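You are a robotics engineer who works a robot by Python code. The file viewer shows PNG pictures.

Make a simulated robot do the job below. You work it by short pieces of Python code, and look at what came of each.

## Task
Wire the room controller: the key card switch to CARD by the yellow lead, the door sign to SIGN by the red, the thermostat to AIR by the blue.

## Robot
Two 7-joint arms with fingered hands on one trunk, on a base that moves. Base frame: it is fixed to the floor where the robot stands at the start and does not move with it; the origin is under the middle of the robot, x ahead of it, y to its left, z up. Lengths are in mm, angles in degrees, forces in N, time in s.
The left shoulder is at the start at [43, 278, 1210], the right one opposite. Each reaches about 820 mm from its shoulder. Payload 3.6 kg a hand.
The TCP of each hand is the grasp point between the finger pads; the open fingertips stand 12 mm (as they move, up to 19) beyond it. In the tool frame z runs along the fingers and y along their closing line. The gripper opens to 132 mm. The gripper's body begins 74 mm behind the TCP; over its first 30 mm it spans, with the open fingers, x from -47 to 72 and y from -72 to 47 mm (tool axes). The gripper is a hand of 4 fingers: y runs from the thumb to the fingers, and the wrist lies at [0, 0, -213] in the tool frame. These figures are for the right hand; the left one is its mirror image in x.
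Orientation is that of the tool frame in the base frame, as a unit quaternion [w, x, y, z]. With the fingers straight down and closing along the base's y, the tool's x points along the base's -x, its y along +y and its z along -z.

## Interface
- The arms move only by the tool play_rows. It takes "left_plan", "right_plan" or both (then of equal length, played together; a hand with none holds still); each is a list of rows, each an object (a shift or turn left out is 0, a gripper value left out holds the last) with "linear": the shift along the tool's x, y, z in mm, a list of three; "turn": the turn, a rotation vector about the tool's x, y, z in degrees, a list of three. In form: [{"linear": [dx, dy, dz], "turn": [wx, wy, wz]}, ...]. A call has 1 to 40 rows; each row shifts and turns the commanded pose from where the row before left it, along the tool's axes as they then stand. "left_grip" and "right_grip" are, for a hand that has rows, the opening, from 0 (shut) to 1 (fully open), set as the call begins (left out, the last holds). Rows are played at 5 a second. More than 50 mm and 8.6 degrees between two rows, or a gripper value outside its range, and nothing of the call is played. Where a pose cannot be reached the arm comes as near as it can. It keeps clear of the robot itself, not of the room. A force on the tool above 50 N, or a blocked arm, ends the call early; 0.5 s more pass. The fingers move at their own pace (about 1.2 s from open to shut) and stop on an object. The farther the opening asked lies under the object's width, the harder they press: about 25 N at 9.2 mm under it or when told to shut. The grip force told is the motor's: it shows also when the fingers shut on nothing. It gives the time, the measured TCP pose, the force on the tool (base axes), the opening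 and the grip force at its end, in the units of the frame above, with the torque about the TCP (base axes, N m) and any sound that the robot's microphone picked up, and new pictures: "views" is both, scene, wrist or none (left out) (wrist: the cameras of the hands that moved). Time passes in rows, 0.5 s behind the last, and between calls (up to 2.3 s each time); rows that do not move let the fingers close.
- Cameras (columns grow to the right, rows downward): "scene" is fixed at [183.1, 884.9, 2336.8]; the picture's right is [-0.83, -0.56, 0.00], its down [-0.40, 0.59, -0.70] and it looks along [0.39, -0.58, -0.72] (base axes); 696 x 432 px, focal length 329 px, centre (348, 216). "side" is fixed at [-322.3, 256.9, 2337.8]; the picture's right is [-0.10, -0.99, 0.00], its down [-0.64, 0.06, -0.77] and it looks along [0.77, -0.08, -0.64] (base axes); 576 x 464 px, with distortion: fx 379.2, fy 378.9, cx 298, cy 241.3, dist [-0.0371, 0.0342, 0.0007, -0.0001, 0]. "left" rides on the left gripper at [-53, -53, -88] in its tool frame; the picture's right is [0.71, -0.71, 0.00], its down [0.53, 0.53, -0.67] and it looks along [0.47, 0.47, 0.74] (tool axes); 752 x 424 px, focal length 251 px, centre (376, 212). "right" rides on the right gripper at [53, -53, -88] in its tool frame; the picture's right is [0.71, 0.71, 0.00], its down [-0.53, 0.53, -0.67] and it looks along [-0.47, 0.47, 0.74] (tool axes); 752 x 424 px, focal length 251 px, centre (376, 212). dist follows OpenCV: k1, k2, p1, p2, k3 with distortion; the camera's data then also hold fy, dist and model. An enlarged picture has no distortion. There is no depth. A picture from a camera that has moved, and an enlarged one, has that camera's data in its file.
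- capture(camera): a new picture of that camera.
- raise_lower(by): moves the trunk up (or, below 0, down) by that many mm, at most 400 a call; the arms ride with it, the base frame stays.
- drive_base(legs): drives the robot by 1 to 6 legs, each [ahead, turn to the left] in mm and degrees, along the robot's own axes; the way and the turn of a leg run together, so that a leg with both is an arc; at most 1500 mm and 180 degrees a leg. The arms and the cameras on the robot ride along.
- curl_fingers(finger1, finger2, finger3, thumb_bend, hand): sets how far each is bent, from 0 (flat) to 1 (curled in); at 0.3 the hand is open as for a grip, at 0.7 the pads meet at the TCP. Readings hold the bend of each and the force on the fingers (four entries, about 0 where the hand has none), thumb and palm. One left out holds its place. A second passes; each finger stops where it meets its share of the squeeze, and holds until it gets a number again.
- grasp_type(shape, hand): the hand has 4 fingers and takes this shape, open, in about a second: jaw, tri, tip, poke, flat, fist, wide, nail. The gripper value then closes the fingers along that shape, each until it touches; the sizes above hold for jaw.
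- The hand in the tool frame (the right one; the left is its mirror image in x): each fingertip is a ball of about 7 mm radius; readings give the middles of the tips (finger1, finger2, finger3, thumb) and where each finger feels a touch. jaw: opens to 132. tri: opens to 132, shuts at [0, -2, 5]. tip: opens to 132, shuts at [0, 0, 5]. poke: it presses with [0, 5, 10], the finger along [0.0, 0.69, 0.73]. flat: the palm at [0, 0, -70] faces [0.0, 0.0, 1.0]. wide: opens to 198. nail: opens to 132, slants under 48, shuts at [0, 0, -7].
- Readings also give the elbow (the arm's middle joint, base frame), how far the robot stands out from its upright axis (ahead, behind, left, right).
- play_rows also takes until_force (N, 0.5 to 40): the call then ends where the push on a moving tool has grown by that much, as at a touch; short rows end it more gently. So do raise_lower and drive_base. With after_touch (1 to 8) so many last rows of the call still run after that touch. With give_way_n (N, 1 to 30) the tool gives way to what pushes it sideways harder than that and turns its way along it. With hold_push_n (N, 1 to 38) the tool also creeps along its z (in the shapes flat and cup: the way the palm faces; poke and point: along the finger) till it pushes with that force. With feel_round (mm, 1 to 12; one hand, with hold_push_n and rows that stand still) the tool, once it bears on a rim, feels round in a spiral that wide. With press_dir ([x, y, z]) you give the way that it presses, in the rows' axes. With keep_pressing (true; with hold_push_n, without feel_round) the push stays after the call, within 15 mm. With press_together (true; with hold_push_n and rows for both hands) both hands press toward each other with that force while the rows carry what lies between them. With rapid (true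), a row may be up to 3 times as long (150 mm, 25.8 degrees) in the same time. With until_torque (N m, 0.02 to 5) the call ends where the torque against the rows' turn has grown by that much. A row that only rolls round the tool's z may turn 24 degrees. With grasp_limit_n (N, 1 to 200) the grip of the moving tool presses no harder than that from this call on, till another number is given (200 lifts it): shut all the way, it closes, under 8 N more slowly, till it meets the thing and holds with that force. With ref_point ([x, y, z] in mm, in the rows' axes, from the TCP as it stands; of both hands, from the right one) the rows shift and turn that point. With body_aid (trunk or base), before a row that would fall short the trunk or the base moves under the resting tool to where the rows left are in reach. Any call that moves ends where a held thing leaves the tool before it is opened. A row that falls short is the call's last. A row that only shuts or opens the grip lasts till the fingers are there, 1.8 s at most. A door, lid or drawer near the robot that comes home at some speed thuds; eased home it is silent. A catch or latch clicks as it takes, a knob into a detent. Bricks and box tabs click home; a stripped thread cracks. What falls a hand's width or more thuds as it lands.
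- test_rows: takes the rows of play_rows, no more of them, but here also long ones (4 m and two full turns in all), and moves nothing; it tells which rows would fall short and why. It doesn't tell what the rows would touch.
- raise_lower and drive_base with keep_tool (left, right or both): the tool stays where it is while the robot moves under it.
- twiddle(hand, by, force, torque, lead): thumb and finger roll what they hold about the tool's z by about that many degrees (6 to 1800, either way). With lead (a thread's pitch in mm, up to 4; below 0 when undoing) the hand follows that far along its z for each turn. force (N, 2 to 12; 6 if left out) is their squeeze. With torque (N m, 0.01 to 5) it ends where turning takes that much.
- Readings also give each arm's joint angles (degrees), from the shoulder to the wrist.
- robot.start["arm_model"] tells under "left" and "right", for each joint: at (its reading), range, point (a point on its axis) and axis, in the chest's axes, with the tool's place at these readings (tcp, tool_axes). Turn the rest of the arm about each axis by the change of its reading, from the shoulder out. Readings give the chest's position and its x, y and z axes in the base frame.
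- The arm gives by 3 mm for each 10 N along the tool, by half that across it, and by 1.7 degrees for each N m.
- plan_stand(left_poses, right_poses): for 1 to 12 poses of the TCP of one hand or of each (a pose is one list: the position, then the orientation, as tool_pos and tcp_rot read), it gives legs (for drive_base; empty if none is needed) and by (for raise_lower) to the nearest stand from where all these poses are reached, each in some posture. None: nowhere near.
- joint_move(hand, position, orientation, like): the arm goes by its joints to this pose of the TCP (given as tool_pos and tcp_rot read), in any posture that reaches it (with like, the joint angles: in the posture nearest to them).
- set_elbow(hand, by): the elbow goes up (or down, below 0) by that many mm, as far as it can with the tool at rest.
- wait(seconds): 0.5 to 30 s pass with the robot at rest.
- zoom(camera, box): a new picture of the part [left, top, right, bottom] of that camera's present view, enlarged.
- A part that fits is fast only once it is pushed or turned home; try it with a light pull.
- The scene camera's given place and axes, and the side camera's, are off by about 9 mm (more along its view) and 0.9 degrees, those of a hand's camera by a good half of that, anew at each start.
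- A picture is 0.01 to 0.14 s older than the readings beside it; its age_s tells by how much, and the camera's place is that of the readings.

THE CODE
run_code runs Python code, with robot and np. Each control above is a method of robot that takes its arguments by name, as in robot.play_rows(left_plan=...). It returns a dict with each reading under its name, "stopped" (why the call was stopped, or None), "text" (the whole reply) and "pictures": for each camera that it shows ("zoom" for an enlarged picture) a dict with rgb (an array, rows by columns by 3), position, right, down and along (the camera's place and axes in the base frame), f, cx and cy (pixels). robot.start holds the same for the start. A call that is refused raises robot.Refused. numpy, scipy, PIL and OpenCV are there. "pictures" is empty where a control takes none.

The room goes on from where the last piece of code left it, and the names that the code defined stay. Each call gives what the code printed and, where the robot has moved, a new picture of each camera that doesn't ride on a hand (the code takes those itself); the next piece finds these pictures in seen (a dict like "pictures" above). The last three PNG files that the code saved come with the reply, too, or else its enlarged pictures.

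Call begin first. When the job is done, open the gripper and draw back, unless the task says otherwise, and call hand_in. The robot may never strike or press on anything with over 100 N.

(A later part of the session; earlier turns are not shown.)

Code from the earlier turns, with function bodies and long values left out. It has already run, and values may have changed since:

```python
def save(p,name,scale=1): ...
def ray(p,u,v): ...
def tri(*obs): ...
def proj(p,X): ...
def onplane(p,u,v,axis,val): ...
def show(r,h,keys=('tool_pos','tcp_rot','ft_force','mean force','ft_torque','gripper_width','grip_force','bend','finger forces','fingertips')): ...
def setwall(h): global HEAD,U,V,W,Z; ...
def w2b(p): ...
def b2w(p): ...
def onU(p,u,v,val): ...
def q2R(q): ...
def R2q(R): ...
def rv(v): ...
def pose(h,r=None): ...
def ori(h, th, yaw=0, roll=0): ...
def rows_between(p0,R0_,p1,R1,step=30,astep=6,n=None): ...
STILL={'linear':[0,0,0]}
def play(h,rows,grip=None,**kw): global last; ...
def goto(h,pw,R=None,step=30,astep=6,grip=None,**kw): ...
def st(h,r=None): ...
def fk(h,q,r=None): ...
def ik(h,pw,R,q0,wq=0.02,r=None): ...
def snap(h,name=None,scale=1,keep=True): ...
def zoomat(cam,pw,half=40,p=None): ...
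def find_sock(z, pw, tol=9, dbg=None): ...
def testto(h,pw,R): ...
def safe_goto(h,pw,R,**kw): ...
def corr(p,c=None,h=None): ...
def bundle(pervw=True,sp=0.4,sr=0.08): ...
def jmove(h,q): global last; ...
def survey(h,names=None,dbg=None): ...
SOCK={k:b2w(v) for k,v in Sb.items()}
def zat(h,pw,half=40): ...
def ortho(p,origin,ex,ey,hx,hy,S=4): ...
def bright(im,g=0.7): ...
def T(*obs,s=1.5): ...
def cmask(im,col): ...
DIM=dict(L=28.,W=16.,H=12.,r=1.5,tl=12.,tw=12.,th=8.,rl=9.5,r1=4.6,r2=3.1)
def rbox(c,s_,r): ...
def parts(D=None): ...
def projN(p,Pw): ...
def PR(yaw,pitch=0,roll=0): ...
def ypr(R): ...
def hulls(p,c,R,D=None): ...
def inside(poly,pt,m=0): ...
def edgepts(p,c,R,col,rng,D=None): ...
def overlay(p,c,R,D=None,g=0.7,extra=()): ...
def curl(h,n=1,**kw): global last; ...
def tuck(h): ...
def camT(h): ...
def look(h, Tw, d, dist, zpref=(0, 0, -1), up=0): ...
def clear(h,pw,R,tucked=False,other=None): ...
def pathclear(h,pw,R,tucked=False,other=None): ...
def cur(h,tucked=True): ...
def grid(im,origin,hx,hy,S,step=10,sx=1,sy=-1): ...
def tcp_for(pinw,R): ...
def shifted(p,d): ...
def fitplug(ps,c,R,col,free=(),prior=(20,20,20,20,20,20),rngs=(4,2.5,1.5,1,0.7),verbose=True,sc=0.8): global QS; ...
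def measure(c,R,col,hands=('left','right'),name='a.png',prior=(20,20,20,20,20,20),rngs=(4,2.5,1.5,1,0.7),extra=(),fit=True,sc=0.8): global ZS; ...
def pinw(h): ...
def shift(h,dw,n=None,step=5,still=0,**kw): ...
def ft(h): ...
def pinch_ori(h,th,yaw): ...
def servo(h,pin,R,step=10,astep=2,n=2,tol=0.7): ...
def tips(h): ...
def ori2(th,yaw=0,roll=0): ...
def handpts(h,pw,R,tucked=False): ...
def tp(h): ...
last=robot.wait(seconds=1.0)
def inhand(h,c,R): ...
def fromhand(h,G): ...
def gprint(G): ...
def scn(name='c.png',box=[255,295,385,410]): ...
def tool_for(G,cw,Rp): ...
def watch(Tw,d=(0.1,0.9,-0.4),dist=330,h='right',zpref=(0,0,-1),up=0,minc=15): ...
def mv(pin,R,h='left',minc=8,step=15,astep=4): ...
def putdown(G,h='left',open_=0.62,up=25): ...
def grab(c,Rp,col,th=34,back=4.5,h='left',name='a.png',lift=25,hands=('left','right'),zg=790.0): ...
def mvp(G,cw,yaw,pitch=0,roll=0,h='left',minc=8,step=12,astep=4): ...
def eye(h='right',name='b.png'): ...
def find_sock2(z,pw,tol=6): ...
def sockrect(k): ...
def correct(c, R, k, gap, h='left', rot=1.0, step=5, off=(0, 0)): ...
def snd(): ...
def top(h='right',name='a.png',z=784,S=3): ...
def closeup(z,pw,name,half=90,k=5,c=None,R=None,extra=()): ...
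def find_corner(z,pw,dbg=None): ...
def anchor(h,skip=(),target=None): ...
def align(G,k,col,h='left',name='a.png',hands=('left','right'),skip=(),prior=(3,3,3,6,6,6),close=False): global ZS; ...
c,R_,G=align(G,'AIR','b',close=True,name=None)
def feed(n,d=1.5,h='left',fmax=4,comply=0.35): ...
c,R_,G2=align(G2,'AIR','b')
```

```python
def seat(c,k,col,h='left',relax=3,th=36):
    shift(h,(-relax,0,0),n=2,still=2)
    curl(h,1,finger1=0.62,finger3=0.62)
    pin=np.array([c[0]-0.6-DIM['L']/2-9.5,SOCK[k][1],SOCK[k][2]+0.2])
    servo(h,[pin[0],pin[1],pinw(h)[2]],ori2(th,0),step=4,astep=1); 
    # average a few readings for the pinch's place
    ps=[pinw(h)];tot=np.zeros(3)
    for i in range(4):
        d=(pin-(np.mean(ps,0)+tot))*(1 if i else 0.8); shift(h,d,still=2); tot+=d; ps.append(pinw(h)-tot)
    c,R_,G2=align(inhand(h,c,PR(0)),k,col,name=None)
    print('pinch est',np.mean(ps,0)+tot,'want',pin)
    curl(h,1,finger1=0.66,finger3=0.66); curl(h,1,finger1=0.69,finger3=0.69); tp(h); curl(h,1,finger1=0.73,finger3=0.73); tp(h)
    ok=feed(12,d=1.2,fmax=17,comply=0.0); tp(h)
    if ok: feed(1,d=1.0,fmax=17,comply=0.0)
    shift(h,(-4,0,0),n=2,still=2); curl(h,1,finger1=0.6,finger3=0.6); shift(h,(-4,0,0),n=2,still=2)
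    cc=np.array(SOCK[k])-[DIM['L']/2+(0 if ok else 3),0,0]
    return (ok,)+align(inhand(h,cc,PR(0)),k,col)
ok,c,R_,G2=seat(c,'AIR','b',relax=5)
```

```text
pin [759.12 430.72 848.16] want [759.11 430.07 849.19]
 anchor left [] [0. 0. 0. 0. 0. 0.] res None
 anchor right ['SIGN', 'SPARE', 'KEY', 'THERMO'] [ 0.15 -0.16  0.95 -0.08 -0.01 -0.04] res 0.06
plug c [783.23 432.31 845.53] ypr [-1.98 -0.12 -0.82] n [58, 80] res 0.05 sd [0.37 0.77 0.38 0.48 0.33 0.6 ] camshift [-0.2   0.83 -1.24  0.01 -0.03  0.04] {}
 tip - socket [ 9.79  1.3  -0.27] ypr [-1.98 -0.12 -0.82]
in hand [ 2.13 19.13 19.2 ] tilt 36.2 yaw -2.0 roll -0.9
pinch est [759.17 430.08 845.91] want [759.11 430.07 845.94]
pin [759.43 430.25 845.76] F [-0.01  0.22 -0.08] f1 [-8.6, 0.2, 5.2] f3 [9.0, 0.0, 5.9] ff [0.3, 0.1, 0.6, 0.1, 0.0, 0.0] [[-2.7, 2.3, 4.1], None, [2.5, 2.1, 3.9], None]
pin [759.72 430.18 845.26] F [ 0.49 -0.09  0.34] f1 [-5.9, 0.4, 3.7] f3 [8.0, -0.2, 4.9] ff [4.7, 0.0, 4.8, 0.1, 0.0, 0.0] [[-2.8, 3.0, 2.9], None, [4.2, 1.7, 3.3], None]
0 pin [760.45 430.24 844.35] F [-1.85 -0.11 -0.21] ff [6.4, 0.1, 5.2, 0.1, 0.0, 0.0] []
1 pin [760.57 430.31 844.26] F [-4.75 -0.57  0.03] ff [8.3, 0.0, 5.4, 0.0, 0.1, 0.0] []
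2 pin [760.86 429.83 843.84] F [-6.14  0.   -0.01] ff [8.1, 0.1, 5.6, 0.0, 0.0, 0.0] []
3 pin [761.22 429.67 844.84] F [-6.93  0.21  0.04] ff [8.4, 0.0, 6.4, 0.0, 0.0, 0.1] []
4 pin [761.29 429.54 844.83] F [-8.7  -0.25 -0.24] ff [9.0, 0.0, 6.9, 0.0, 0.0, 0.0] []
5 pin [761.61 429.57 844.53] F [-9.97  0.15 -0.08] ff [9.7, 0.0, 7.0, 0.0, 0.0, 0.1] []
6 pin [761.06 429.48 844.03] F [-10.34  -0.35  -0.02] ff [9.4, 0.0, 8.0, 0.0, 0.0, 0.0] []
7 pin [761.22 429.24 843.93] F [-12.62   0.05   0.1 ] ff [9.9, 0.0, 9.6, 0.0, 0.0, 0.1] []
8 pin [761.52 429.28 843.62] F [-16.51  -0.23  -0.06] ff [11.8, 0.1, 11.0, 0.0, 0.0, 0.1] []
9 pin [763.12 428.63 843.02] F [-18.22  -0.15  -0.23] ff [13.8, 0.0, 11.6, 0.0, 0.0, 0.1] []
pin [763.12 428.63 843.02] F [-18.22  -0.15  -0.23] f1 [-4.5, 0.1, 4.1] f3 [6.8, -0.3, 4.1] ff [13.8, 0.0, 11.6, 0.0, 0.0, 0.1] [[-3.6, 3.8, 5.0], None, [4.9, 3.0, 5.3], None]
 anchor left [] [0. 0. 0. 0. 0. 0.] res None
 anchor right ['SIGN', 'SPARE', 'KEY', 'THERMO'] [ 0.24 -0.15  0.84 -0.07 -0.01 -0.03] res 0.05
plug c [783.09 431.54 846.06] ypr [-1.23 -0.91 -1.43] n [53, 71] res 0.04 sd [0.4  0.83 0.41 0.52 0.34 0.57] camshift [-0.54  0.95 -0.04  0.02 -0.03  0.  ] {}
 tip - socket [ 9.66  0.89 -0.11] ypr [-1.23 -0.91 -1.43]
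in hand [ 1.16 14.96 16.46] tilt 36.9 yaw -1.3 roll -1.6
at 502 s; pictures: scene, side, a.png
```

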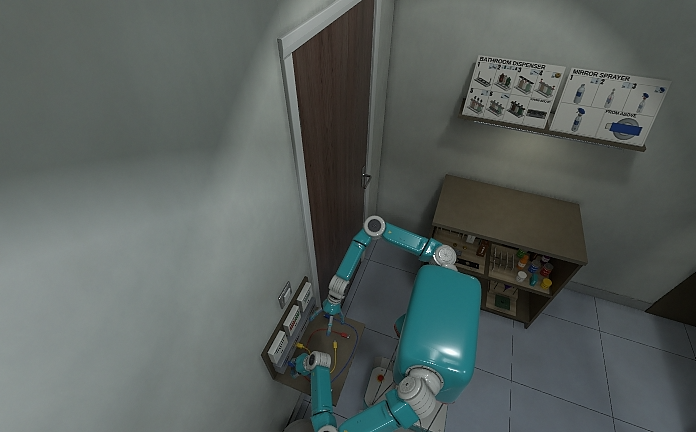

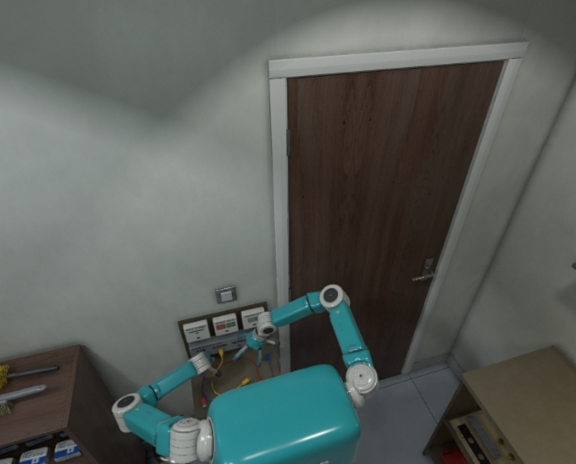

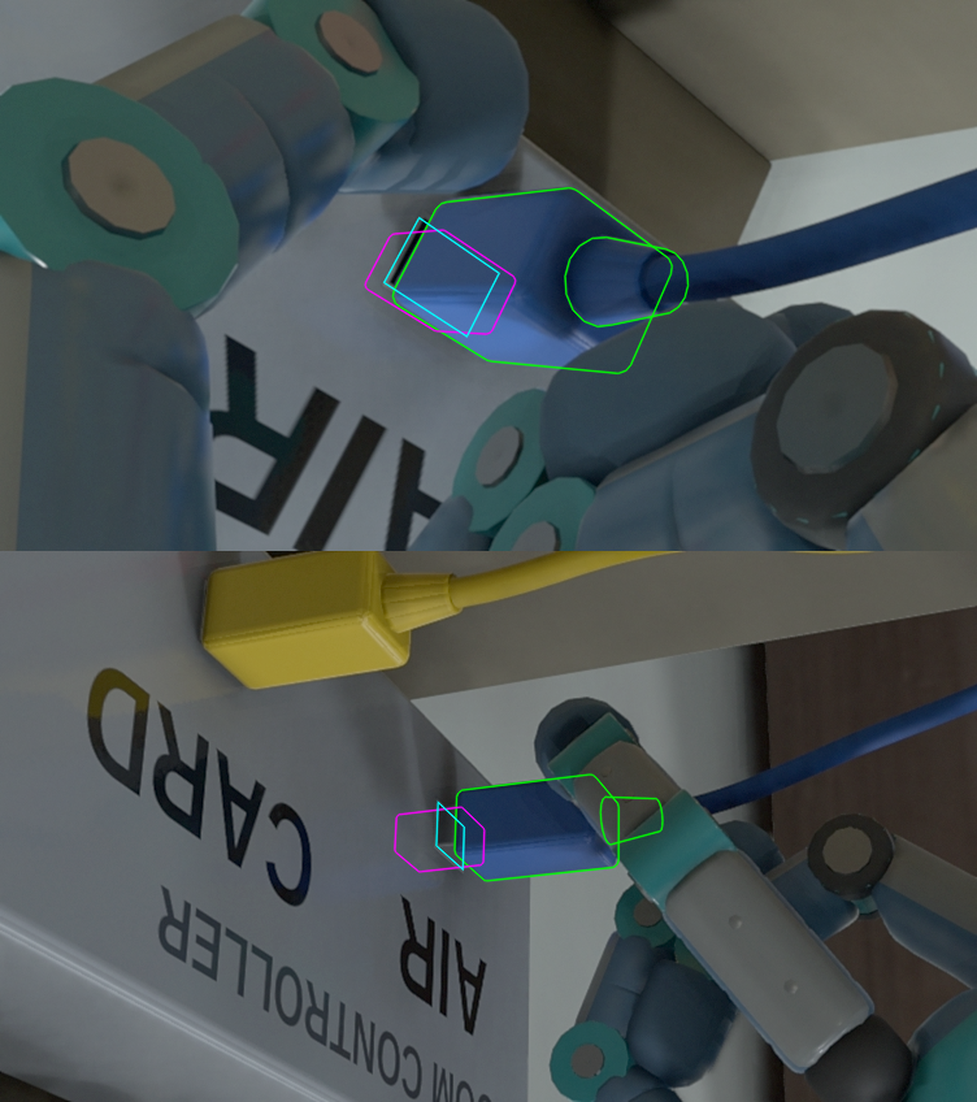

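```python
def pushhome(c,k,col,h='left',fmax=26,th=36,dz=0.8,dv=0.0):
    pin=np.array([c[0]-0.6-DIM['L']/2-9.5,SOCK[k][1]+dv,SOCK[k][2]+dz])
    ps=[pinw(h)];tot=np.zeros(3)
    for i in range(4):
        d=(pin-(np.mean(ps,0)+tot))*(1 if i else 0.8); shift(h,d,still=2); tot+=d; ps.append(pinw(h)-tot)
    curl(h,1,finger1=0.66,finger3=0.66); curl(h,1,finger1=0.69,finger3=0.69); curl(h,1,finger1=0.73,finger3=0.73); tp(h)
    ok=feed(18,d=1.3,fmax=fmax,comply=0.3); tp(h)
    return ok
ok=pushhome(c,'AIR','b')
c,R_,G2=align(inhand('left',c+[1.5,0,0],PR(0)),'AIR','b')
```

```text
pin [760.41 430.56 846.05] F [0.7  0.18 0.04] f1 [-8.0, 0.2, 5.3] f3 [6.3, 0.5, 4.2] ff [5.0, 0.0, 6.0, 0.0, 0.0, 0.0] [[-3.9, 2.3, 3.9], None, [1.7, 2.1, 2.4], None]
0 pin [760.7  430.49 846.35] F [-1.32 -0.05  0.  ] ff [5.8, 0.1, 6.6, 0.0, 0.0, 0.1] []
1 pin [760.35 430.26 844.85] F [-3.75  0.75  0.06] ff [5.4, 0.0, 7.0, 0.0, 0.0, 0.1] []
2 pin [760.51 430.13 844.94] F [-5.01  1.33  0.18] ff [5.9, 0.0, 7.2, 0.1, 0.0, 0.1] []
3 pin [760.93 429.21 844.75] F [-8.26  0.49  0.21] ff [7.0, 0.2, 7.8, 0.0, 0.0, 0.0] []
4 pin [761.29 429.02 844.63] F [-10.21  -0.13   0.02] ff [8.2, 0.1, 8.2, 0.0, 0.0, 0.0] []
5 pin [761.8  430.95 843.83] F [-10.96   1.25  -0.02] ff [7.3, 0.0, 11.4, 0.1, 0.1, 0.0] []
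6 pin [761.98 431.32 843.43] F [-11.95   0.07   0.09] ff [9.5, 0.0, 11.1, 0.1, 0.0, 0.0] []
7 pin [762.76 429.31 843.22] F [-14.13   0.36  -0.07] ff [10.5, 0.0, 12.8, 0.0, 0.1, 0.0] []
8 pin [763.44 428.65 842.52] F [-15.67  -0.93   0.04] ff [13.9, 0.1, 10.6, 0.0, 0.1, 0.0] []
9 pin [763.6  428.51 842.51] F [-17.49  -0.91  -0.06] ff [15.1, 0.1, 12.7, 0.0, 0.1, 0.0] []
10 pin [763.81 428.56 842.4 ] F [-19.48  -1.16   0.  ] ff [16.4, 0.0, 13.5, 0.1, 0.0, 0.0] []
11 pin [765.33 429.9  843.02] F [-19.05   0.54  -0.05] ff [12.7, 0.1, 16.2, 0.0, 0.1, 0.1] ['heard: snap']
pin [765.33 429.9  843.02] F [-19.05   0.54  -0.05] f1 [-5.6, -0.2, 4.6] f3 [5.0, -1.1, 4.1] ff [12.7, 0.1, 16.2, 0.0, 0.1, 0.1] [[-4.2, 2.7, 5.0], None, [3.2, 4.6, 5.1], None]
 anchor left [] [0. 0. 0. 0. 0. 0.] res None
 anchor right ['SIGN', 'SPARE', 'KEY', 'THERMO'] [-1.06 -0.57  0.88 -0.1  -0.06  0.06] res 0.06
plug c [786.8  430.44 847.01] ypr [ 6.38 -5.95 -1.7 ] n [16, 79] res 0.09 sd [0.55 1.09 0.52 0.6  0.54 1.39] camshift [-0.84  1.08 -0.29  0.02 -0.03  0.01] {}
 tip - socket [13.07  3.36 -1.54] ypr [ 6.38 -5.95 -1.7 ]
in hand [ 0.5  19.84 14.13] tilt 41.0 yaw 6.5 roll -2.4
at 523 s; pictures: scene, side, a.png
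```

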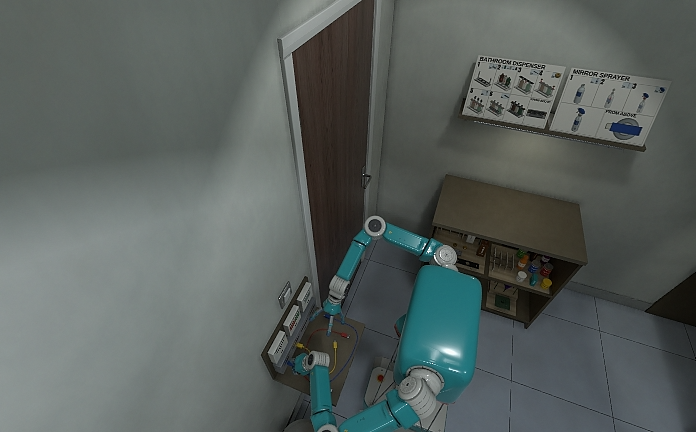

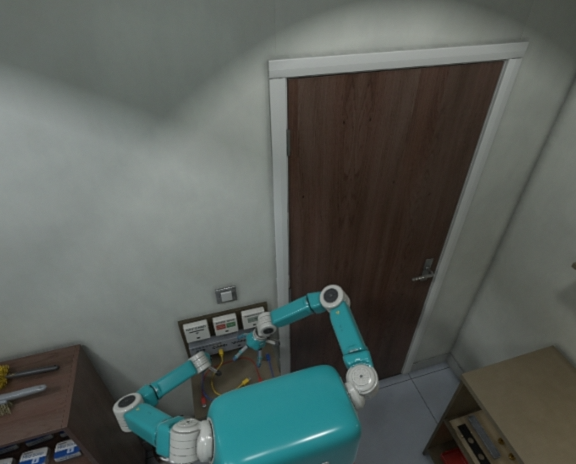

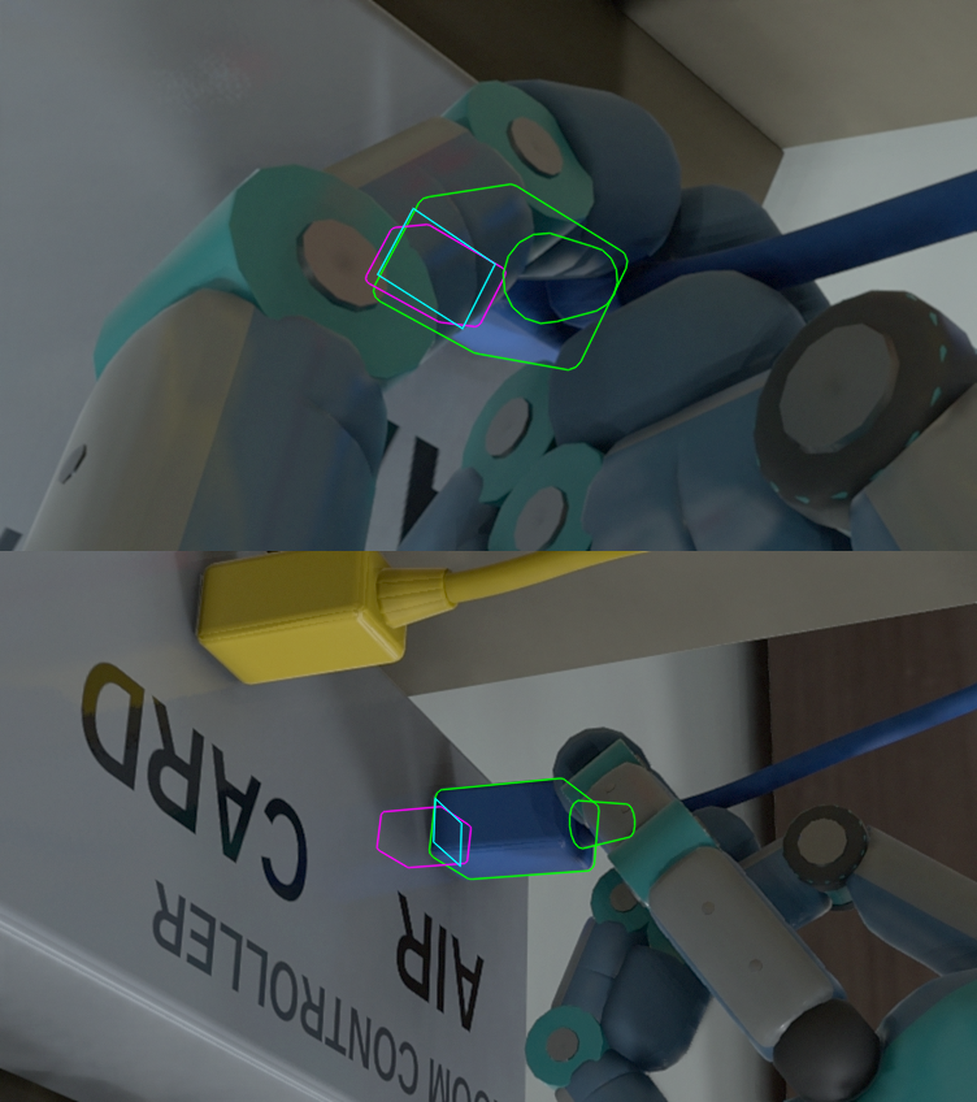

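```python
def unload(h='left'):
    for i in range(12):
        F=b2w(last.get(h+'_mean force',last[h+'_ft_force']))
        if F[0]>-2.5: break
        shift(h,(-min(3,max(1,-F[0]*0.3)),0,0),n=1,still=3)
    print('unloaded',b2w(last[h+'_mean force']))
    curl(h,1,finger1=0.6,finger3=0.6); shift(h,(-3,0,0),n=2,still=2)
def check(k,col,h='left',name='a.png'):
    return align(inhand(h,np.array(SOCK[k])-[DIM['L']/2,0,0],PR(0)),k,col,name=name)
unload(); c,R_,G2=check('AIR','b')
shift('left',(-10,0,30),step=6); shift('left',(-50,0,60),step=15)
watch((690,300,800),d=(0.2,0.6,-0.78),dist=430,zpref=(0,-0.2,-1))
mv((660,470,1000),ori2(20,0)); top(name='b.png'); eye(name='c.png')
```

```text
unloaded [-2.3  -0.63  0.23]
 anchor left [] [0. 0. 0. 0. 0. 0.] res None
 anchor right ['SIGN', 'SPARE', 'KEY', 'THERMO'] [-0.29  0.61 -0.46 -0.03 -0.01  0.03] res 0.07
plug c [787.07 432.71 845.53] ypr [-0.83 -1.35 -0.28] n [70, 77] res 0.05 sd [0.37 0.75 0.37 0.46 0.3  0.48] camshift [-0.48  0.8  -1.3   0.01 -0.03  0.04] {}
 tip - socket [13.64  2.25 -0.85] ypr [-0.83 -1.35 -0.28]
in hand [ 0.79 18.62 20.28] tilt 37.3 yaw -1.0 roll -0.4
watch [ 625.55  117.1  1036.15] {'dev': 44, 'ctrl': 58, 'board': 68}
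right t 534.5 w [ 625.16  115.63 1037.4 ] z [ 0.04 -0.06 -1.  ] x [-0.87 -0.5  -0.  ] F [-0.49 -0.11  0.17] J [ 116.   40. -101.  110.  111.  -68.  -35.] elb [ 561. -132. 1367.]
{'ctrl': 96, 'dev': 99, 'board': 122} left t 536.9 w [ 657.65  470.17 1005.5 ] z [ 0.35 -0.01 -0.94] x [ 0.    1.   -0.01] F [-0.13  0.85  0.3 ] J [ 58.  70. -51. 129.  70. -87.  68.] elb [ 449.  727. 1182.]
at 537 s; pictures: scene, side, a.png, b.png, c.png
```

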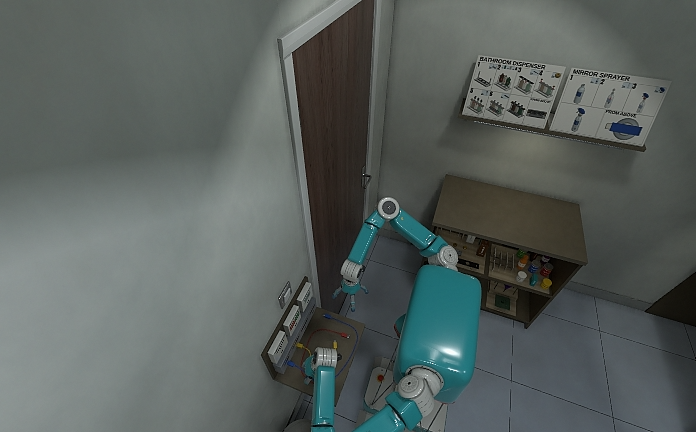

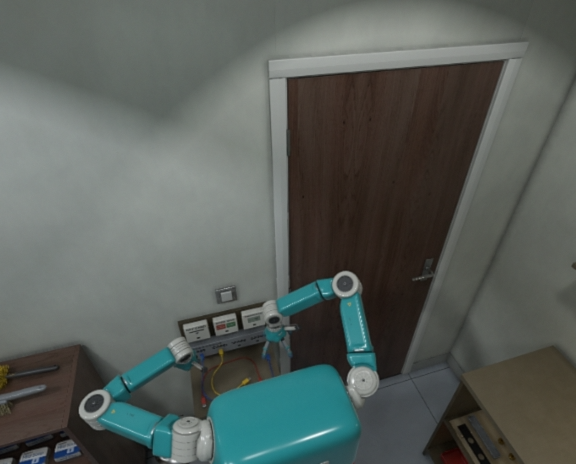

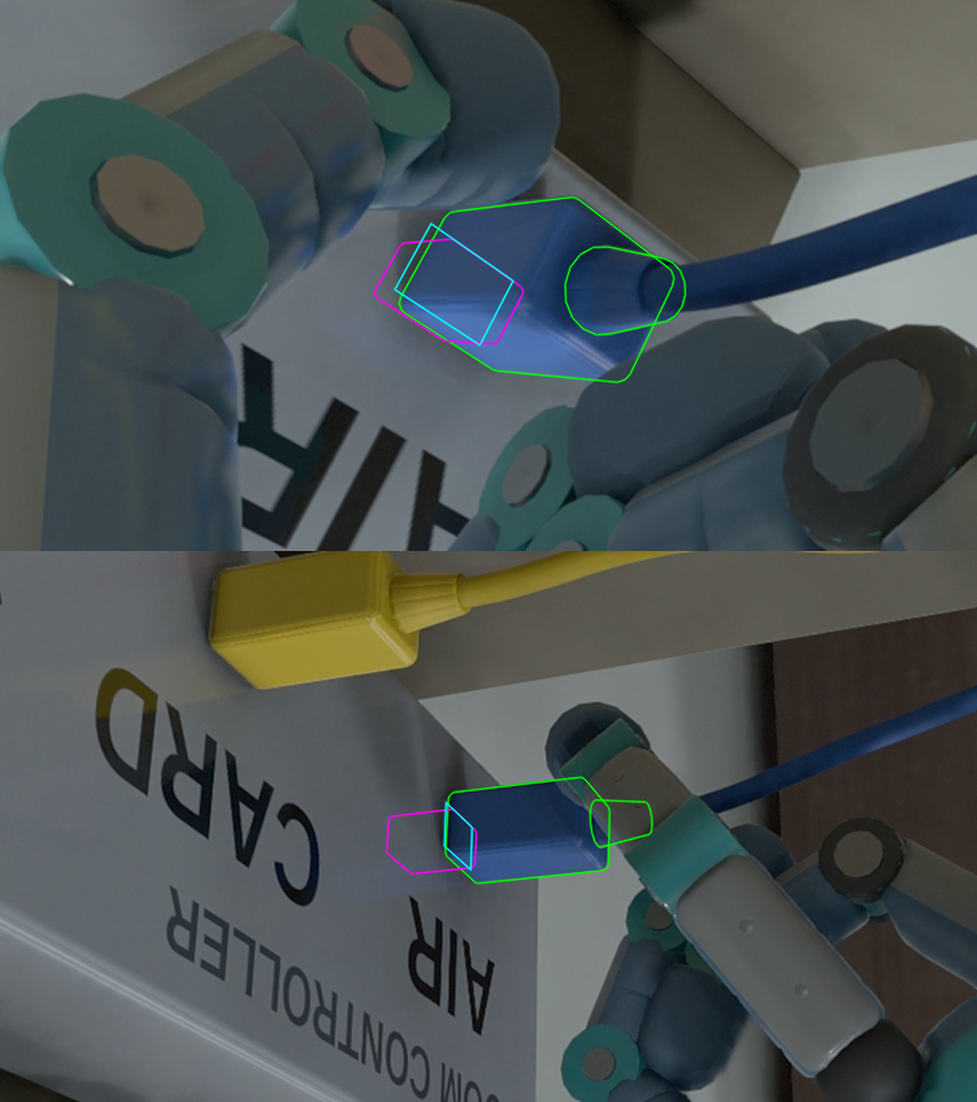

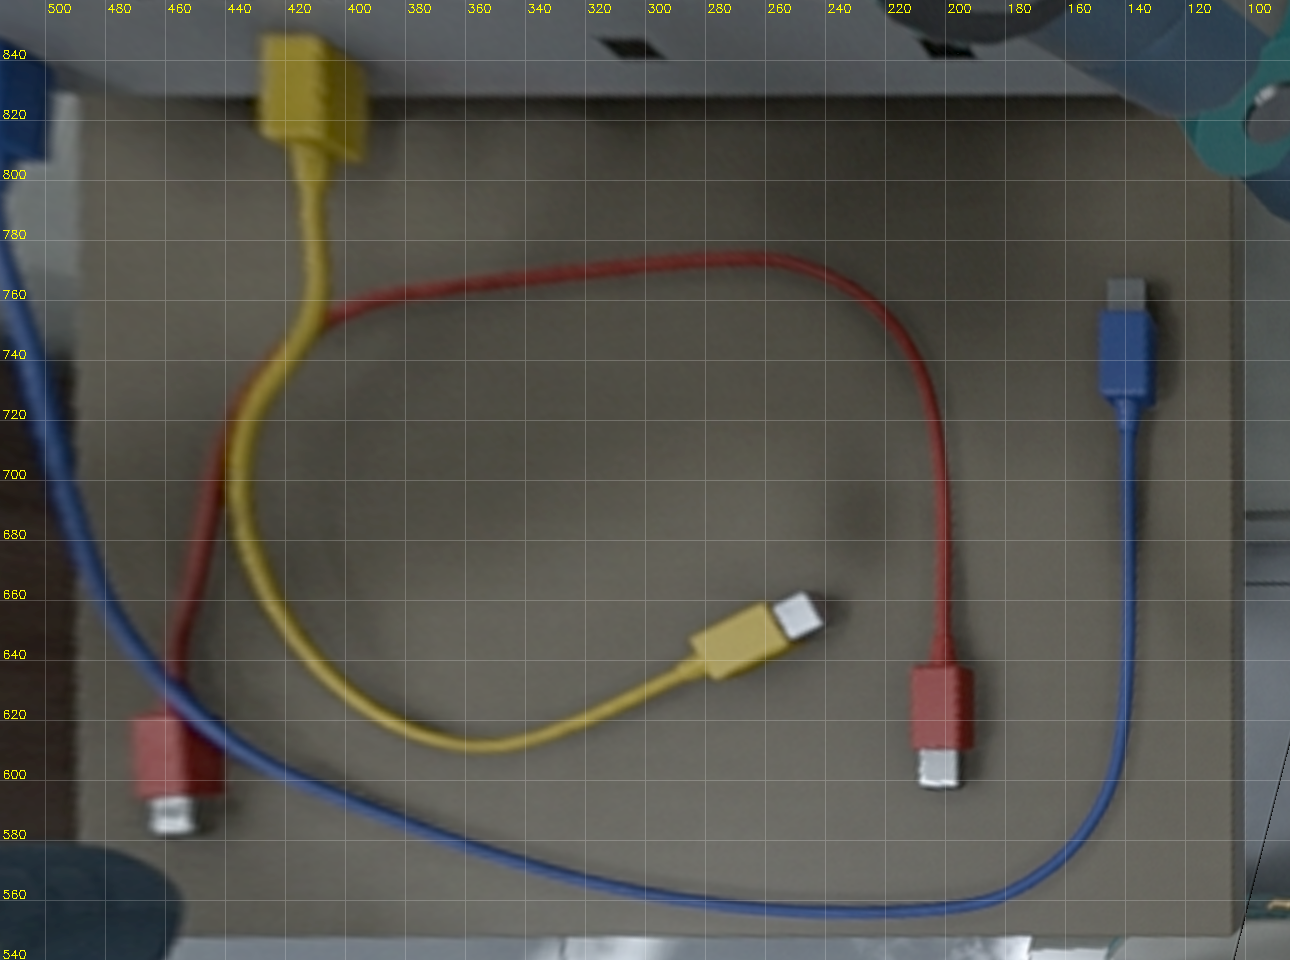

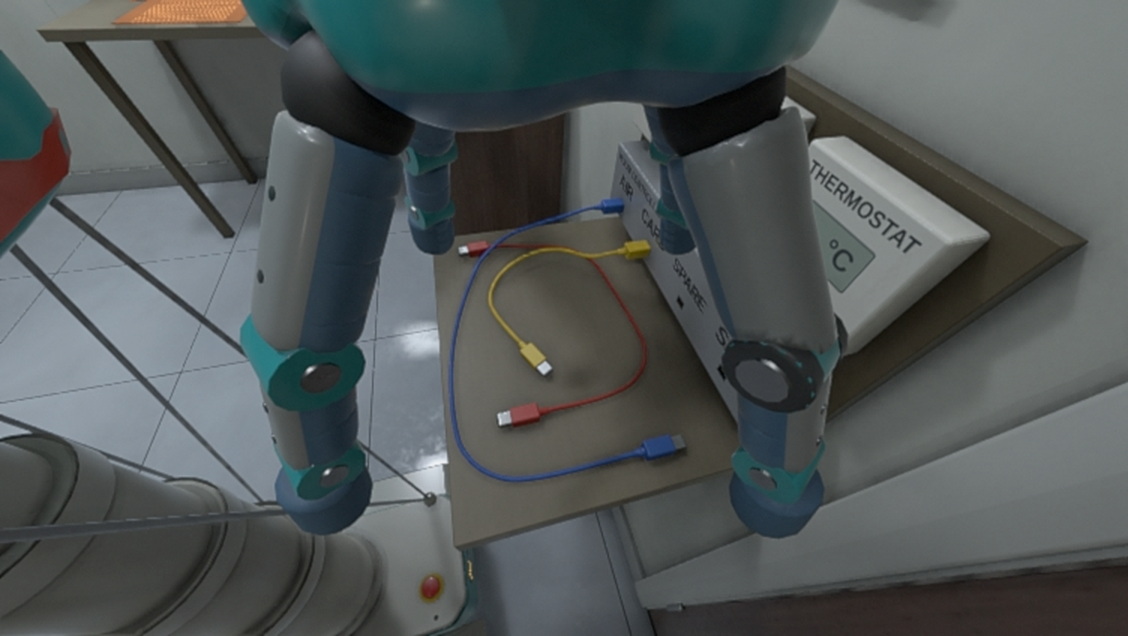

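```python
watch((650,270,810),d=(0.15,0.85,-0.5),dist=340)
cYL,RYL=measure((646,267,786),PR(-63),'y',hands=('right',),prior=(9,9,0.3,1,1,20),rngs=(6,4,2.5,1.5,1,0.7))
yaw=ypr(RYL)[0]; tgt=cYL-PR(yaw)[:,0]*5
mv([650,330,930],ori2(30,yaw/2)); mv([tgt[0],tgt[1],860],ori2(36,yaw)); mv([tgt[0],tgt[1],815],ori2(36,yaw)); play('left',[STILL]*2)
cYL,RYL=measure(cYL,PR(yaw),'y',prior=(9,9,1,3,3,20),name='b.png')
G=grab(cYL,RYL,'y',th=36,back=5,zg=789.8,name='c.png')
```

```text
watch [614.05  86.14 916.65] {'dev': 117, 'ctrl': 121, 'shelf': 121}
right t 539.0 w [614.5   86.31 914.8 ] z [ 0.06  0.3  -0.95] x [-0.82 -0.54 -0.22] F [ 0.42 -0.32 -0.13] J [  97.   51. -110.  121.   83.  -38.  -34.] elb [ 562. -217. 1280.]
plug c [646.85 265.64 786.  ] ypr [-64.8    0.4    1.32] n [72] res 0.04 sd [0.81 1.16 0.29 0.95 0.72 0.67] camshift [-0.01  0.01  0.04] {}
{'dev': 130, 'ctrl': 135, 'other': 142} left t 541.7 w [646.26 331.18 932.3 ] z [ 0.42 -0.26 -0.87] x [0.54 0.84 0.  ] F [-0.41 -0.01  0.2 ] J [ 56.  52. -64. 130.  48. -75.  53.] elb [ 495.  671. 1113.]
{'shelf': 73, 'other': 110, 'ctrl': 111} left t 544.0 w [643.97 273.08 864.6 ] z [ 0.25 -0.53 -0.81] x [ 0.9   0.43 -0.  ] F [ 0.19 -0.55 -0.3 ] J [ 54.  48. -73. 116.  55. -48.  15.] elb [ 497.  657. 1084.]
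{'shelf': 28, 'ctrl': 110, 'other': 110} left t 546.0 w [644.21 270.88 821.1 ] z [ 0.25 -0.53 -0.81] x [ 0.9   0.43 -0.  ] F [-0.3  -0.45  0.3 ] J [ 51.  46. -76. 110.  51. -43.  14.] elb [ 492.  646. 1064.]
plug c [645.76 263.24 786.16] ypr [-64.25   0.49   7.75] n [87, 73] res 0.04 sd [0.58 0.68 0.52 0.6  0.41 0.3 ] camshift [-0.26  0.49  0.51  0.27 -0.48 -0.61] {}
pin [643.92 267.63 800.56] want [643.59 267.74 801.  ]
est [643.55 267.48 789.59] pin [643.86 265.91 788.36] F [ 0.08 -0.02 -0.14] f1 [-19.0, -0.1, 4.8] f3 [18.8, 0.0, 5.3] ff [0.0, 0.0, 0.1, 0.1, 0.1, 0.1] None
pin [643.86 265.91 788.36] F [ 0.14 -0.27 -0.02] f1 [-16.4, -0.1, 5.3] f3 [17.4, 0.5, 5.0] ff [0.1, 0.0, 0.1, 0.0, 0.0, 0.0] None
pin [643.86 265.91 788.46] F [0.   0.1  0.17] f1 [-13.8, 0.0, 5.4] f3 [12.7, 0.7, 4.4] ff [2.0, 0.1, 1.9, 0.0, 0.1, 0.0] [[-8.0, 0.5, 6.2], None, [8.9, 0.4, 6.3], None]
pin [643.86 265.91 788.26] F [ 0.11 -0.06  0.11] f1 [-11.8, -0.4, 4.2] f3 [12.5, 0.1, 3.3] ff [8.1, 0.1, 8.0, 0.1, 0.1, 0.1] [[-7.8, 0.5, 4.1], None, [7.7, -0.2, 5.0], None]
pin [642.43 267.85 813.96] F [ 0.54  0.21 -0.34] f1 [-11.8, -0.4, 4.2] f3 [12.5, 0.1, 3.3] ff [8.1, 0.0, 7.9, 0.1, 0.1, 0.0] [[-8.2, 0.7, 3.9], None, [8.6, 0.0, 4.7], None]
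plug c [645.74 263.29 812.77] ypr [-64.69   1.22   3.83] n [42, 51] res 0.07 sd [0.61 0.71 0.6  0.85 0.42 0.52] camshift [-0.91  0.59 -0.02  0.81 -0.46 -0.05] {}
in hand [1.03 3.78 9.22] tilt 34.8 yaw -0.2 roll 3.9
at 561 s; pictures: scene, side, a.png, b.png, c.png
```

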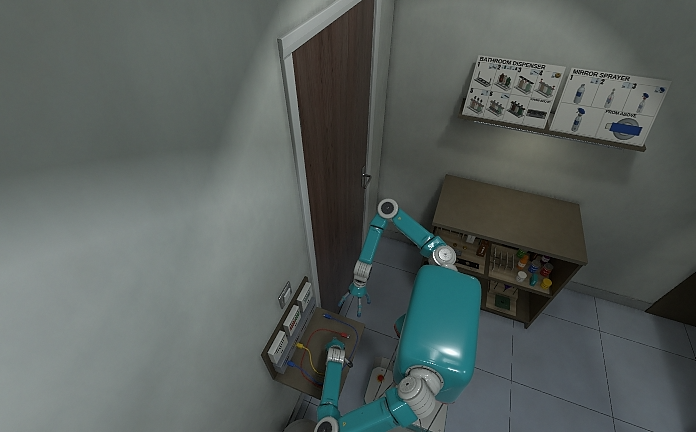

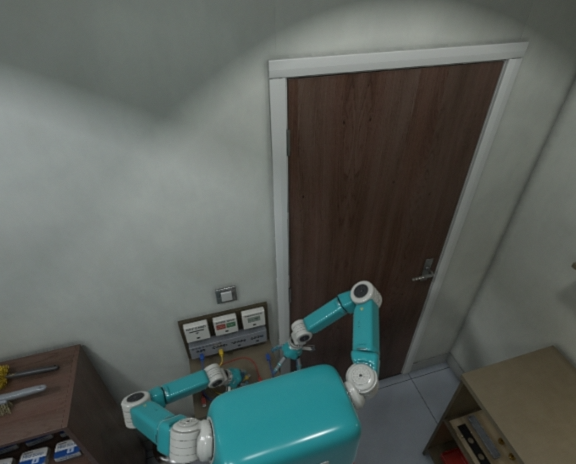

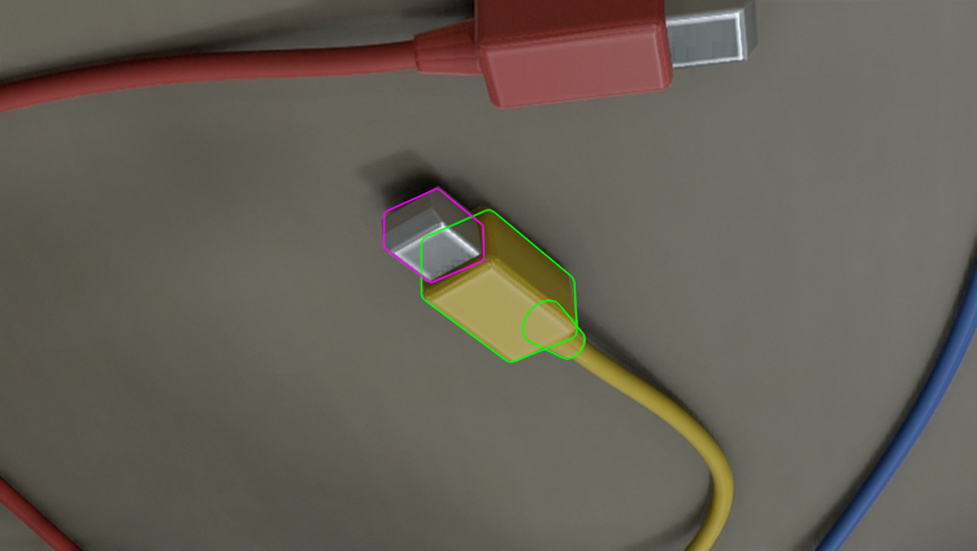

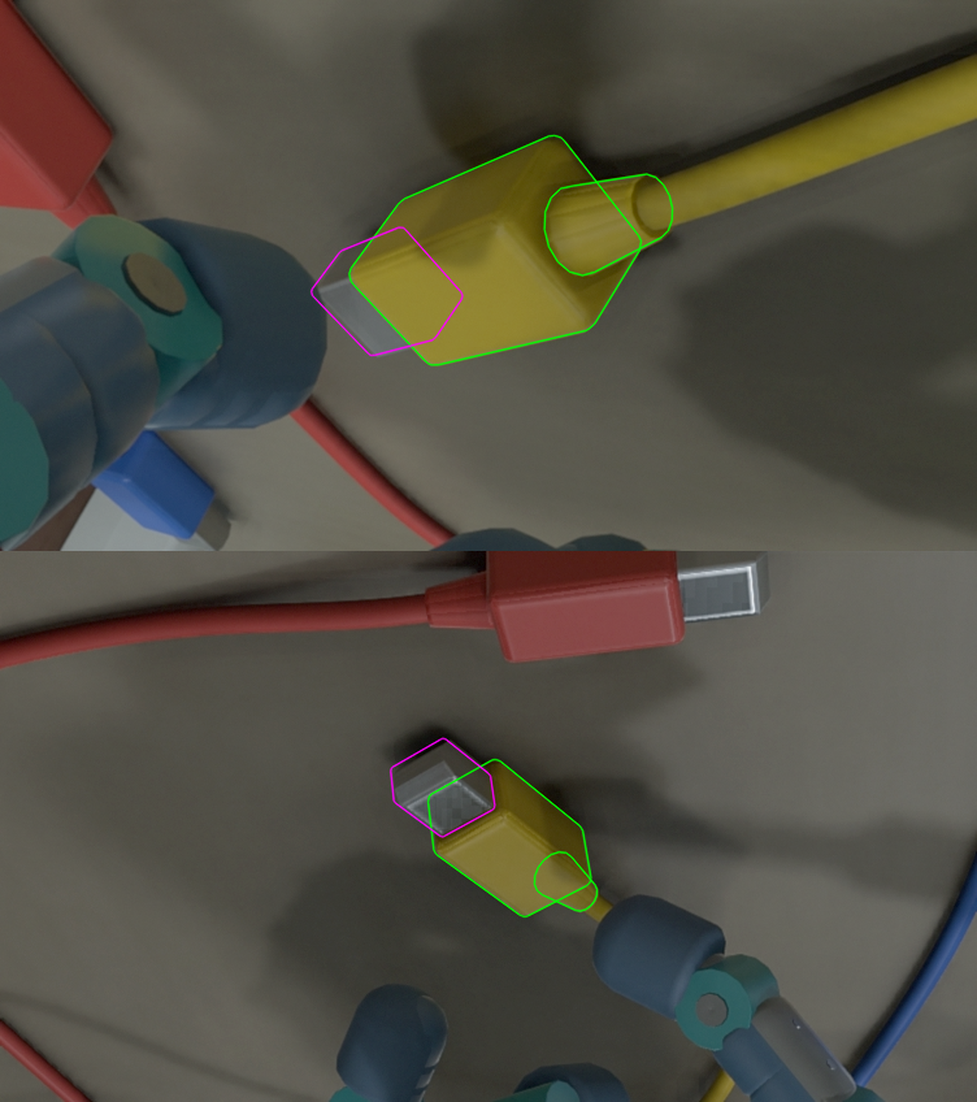

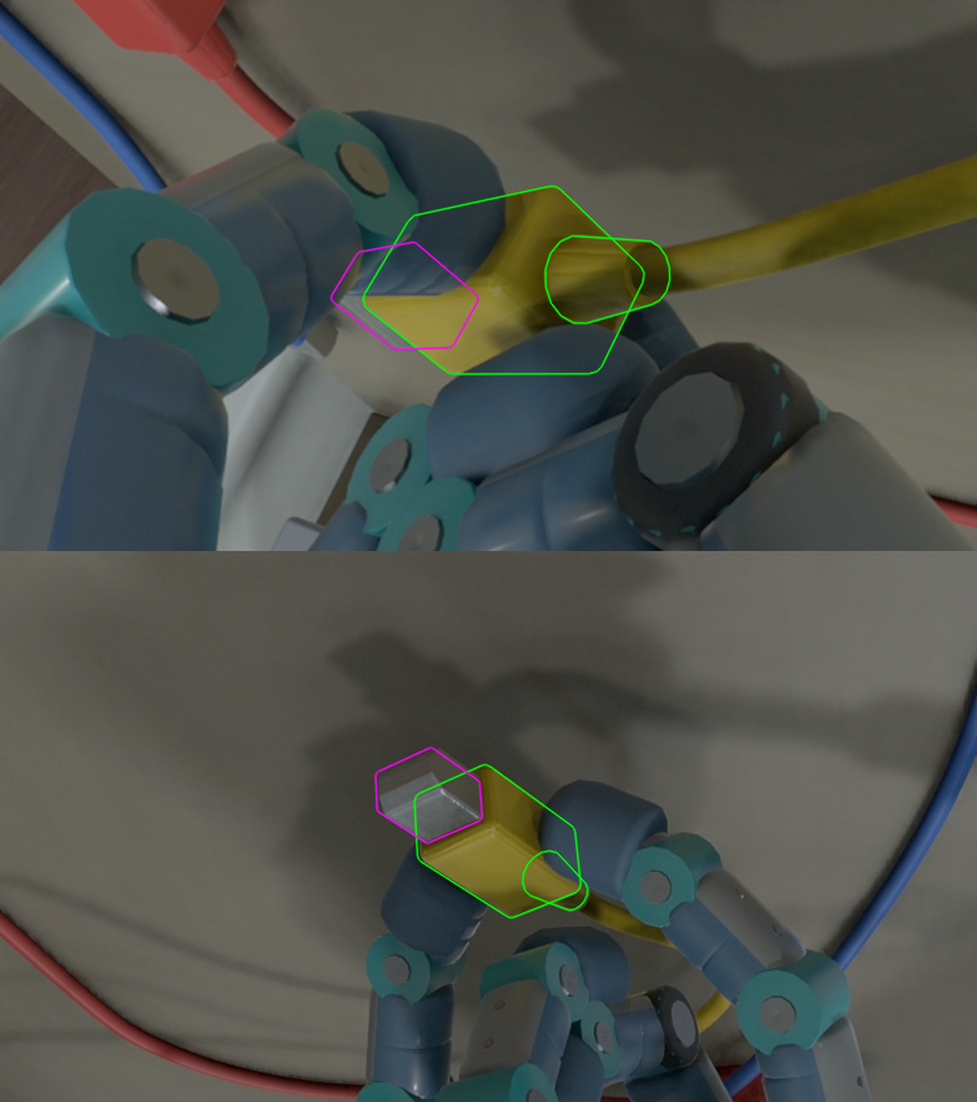

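```python
mvp(G,(670,270,880),-40); mvp(G,(700,310,940),-15); mvp(G,(730,380,955),0); mvp(G,(755,426.3,951.4),0)
watch((780,426,945),d=(0.32,0.88,-0.33),dist=350)
c,R_,G=align(G,'KEY','y'); eye(); scn(); tp('left')
```

```text
{'shelf': 27, 'other': 97, 'ctrl': 108} left t 563.1 w [663.96 275.25 886.6 ] z [ 0.41 -0.41 -0.82] x [ 0.64  0.77 -0.07] F [-0.26  1.18 -1.2 ] J [ 49.  43. -64. 119.  41. -64.  44.] elb [ 497.  640. 1058.]
{'shelf': 94, 'other': 98, 'ctrl': 100} left t 564.9 w [691.03 311.49 944.  ] z [ 0.54 -0.2  -0.82] x [ 0.26  0.96 -0.07] F [ 0.   0.  -0.4] J [ 53.  42. -58. 123.  38. -83.  66.] elb [ 506.  633. 1076.]
{'dev': 76, 'ctrl': 86, 'board': 100} left t 566.8 w [723.32 378.83 961.1 ] z [ 0.57 -0.05 -0.82] x [-0.    1.   -0.07] F [ 0.64 -0.34  0.1 ] J [ 52.  47. -52. 121.  39. -88.  72.] elb [ 497.  655. 1088.]
{'dev': 51, 'ctrl': 64, 'board': 75} left t 568.2 w [745.01 425.33 957.8 ] z [ 0.57 -0.05 -0.82] x [-0.    1.   -0.07] F [-0.6   0.54 -0.8 ] J [ 49.  53. -49. 118.  42. -81.  66.] elb [ 476.  684. 1097.]
watch [ 703.88  226.76 1018.46] {'dev': 39, 'other': 56, 'board': 60}
right t 570.6 w [ 705.12  228.11 1019.4 ] z [ 0.16  0.45 -0.88] x [-0.88 -0.34 -0.34] F [0.33 0.46 0.09] J [102.  37. -96.  98.  98. -42. -33.] elb [ 588. -132. 1298.]
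 anchor left ['DOOR'] [ 0.17  0.56 -0.22  0.01  0.01  0.02] res 0.01
 anchor right ['SPARE', 'DOOR', 'KEY', 'THERMO'] [-0.12 -0.01  0.97  0.02  0.    0.04] res 0.04
plug c [752.77 426.89 952.96] ypr [ 1.57  7.71 -3.07] n [42, 62] res 0.06 sd [0.2  0.28 0.17 0.6  0.29 0.55] camshift [-0.08  0.07 -0.05  0.05 -0.04  0.03] {}
 tip - socket [-34.87   1.32   5.24] ypr [ 1.57  7.71 -3.07]
in hand [2.34 3.86 8.25] tilt 26.9 yaw 1.0 roll 0.9
pin [747.75 424.57 953.6 ] F [-0.09  0.03  0.07] f1 [-11.8, -0.4, 4.2] f3 [12.5, 0.1, 3.3] ff [8.1, 0.0, 8.0, 0.0, 0.0, 0.0] [[-8.1, 0.6, 4.3], None, [8.8, -0.4, 3.8], None]
at 571 s; pictures: scene, side, a.png, b.png, c.png
```

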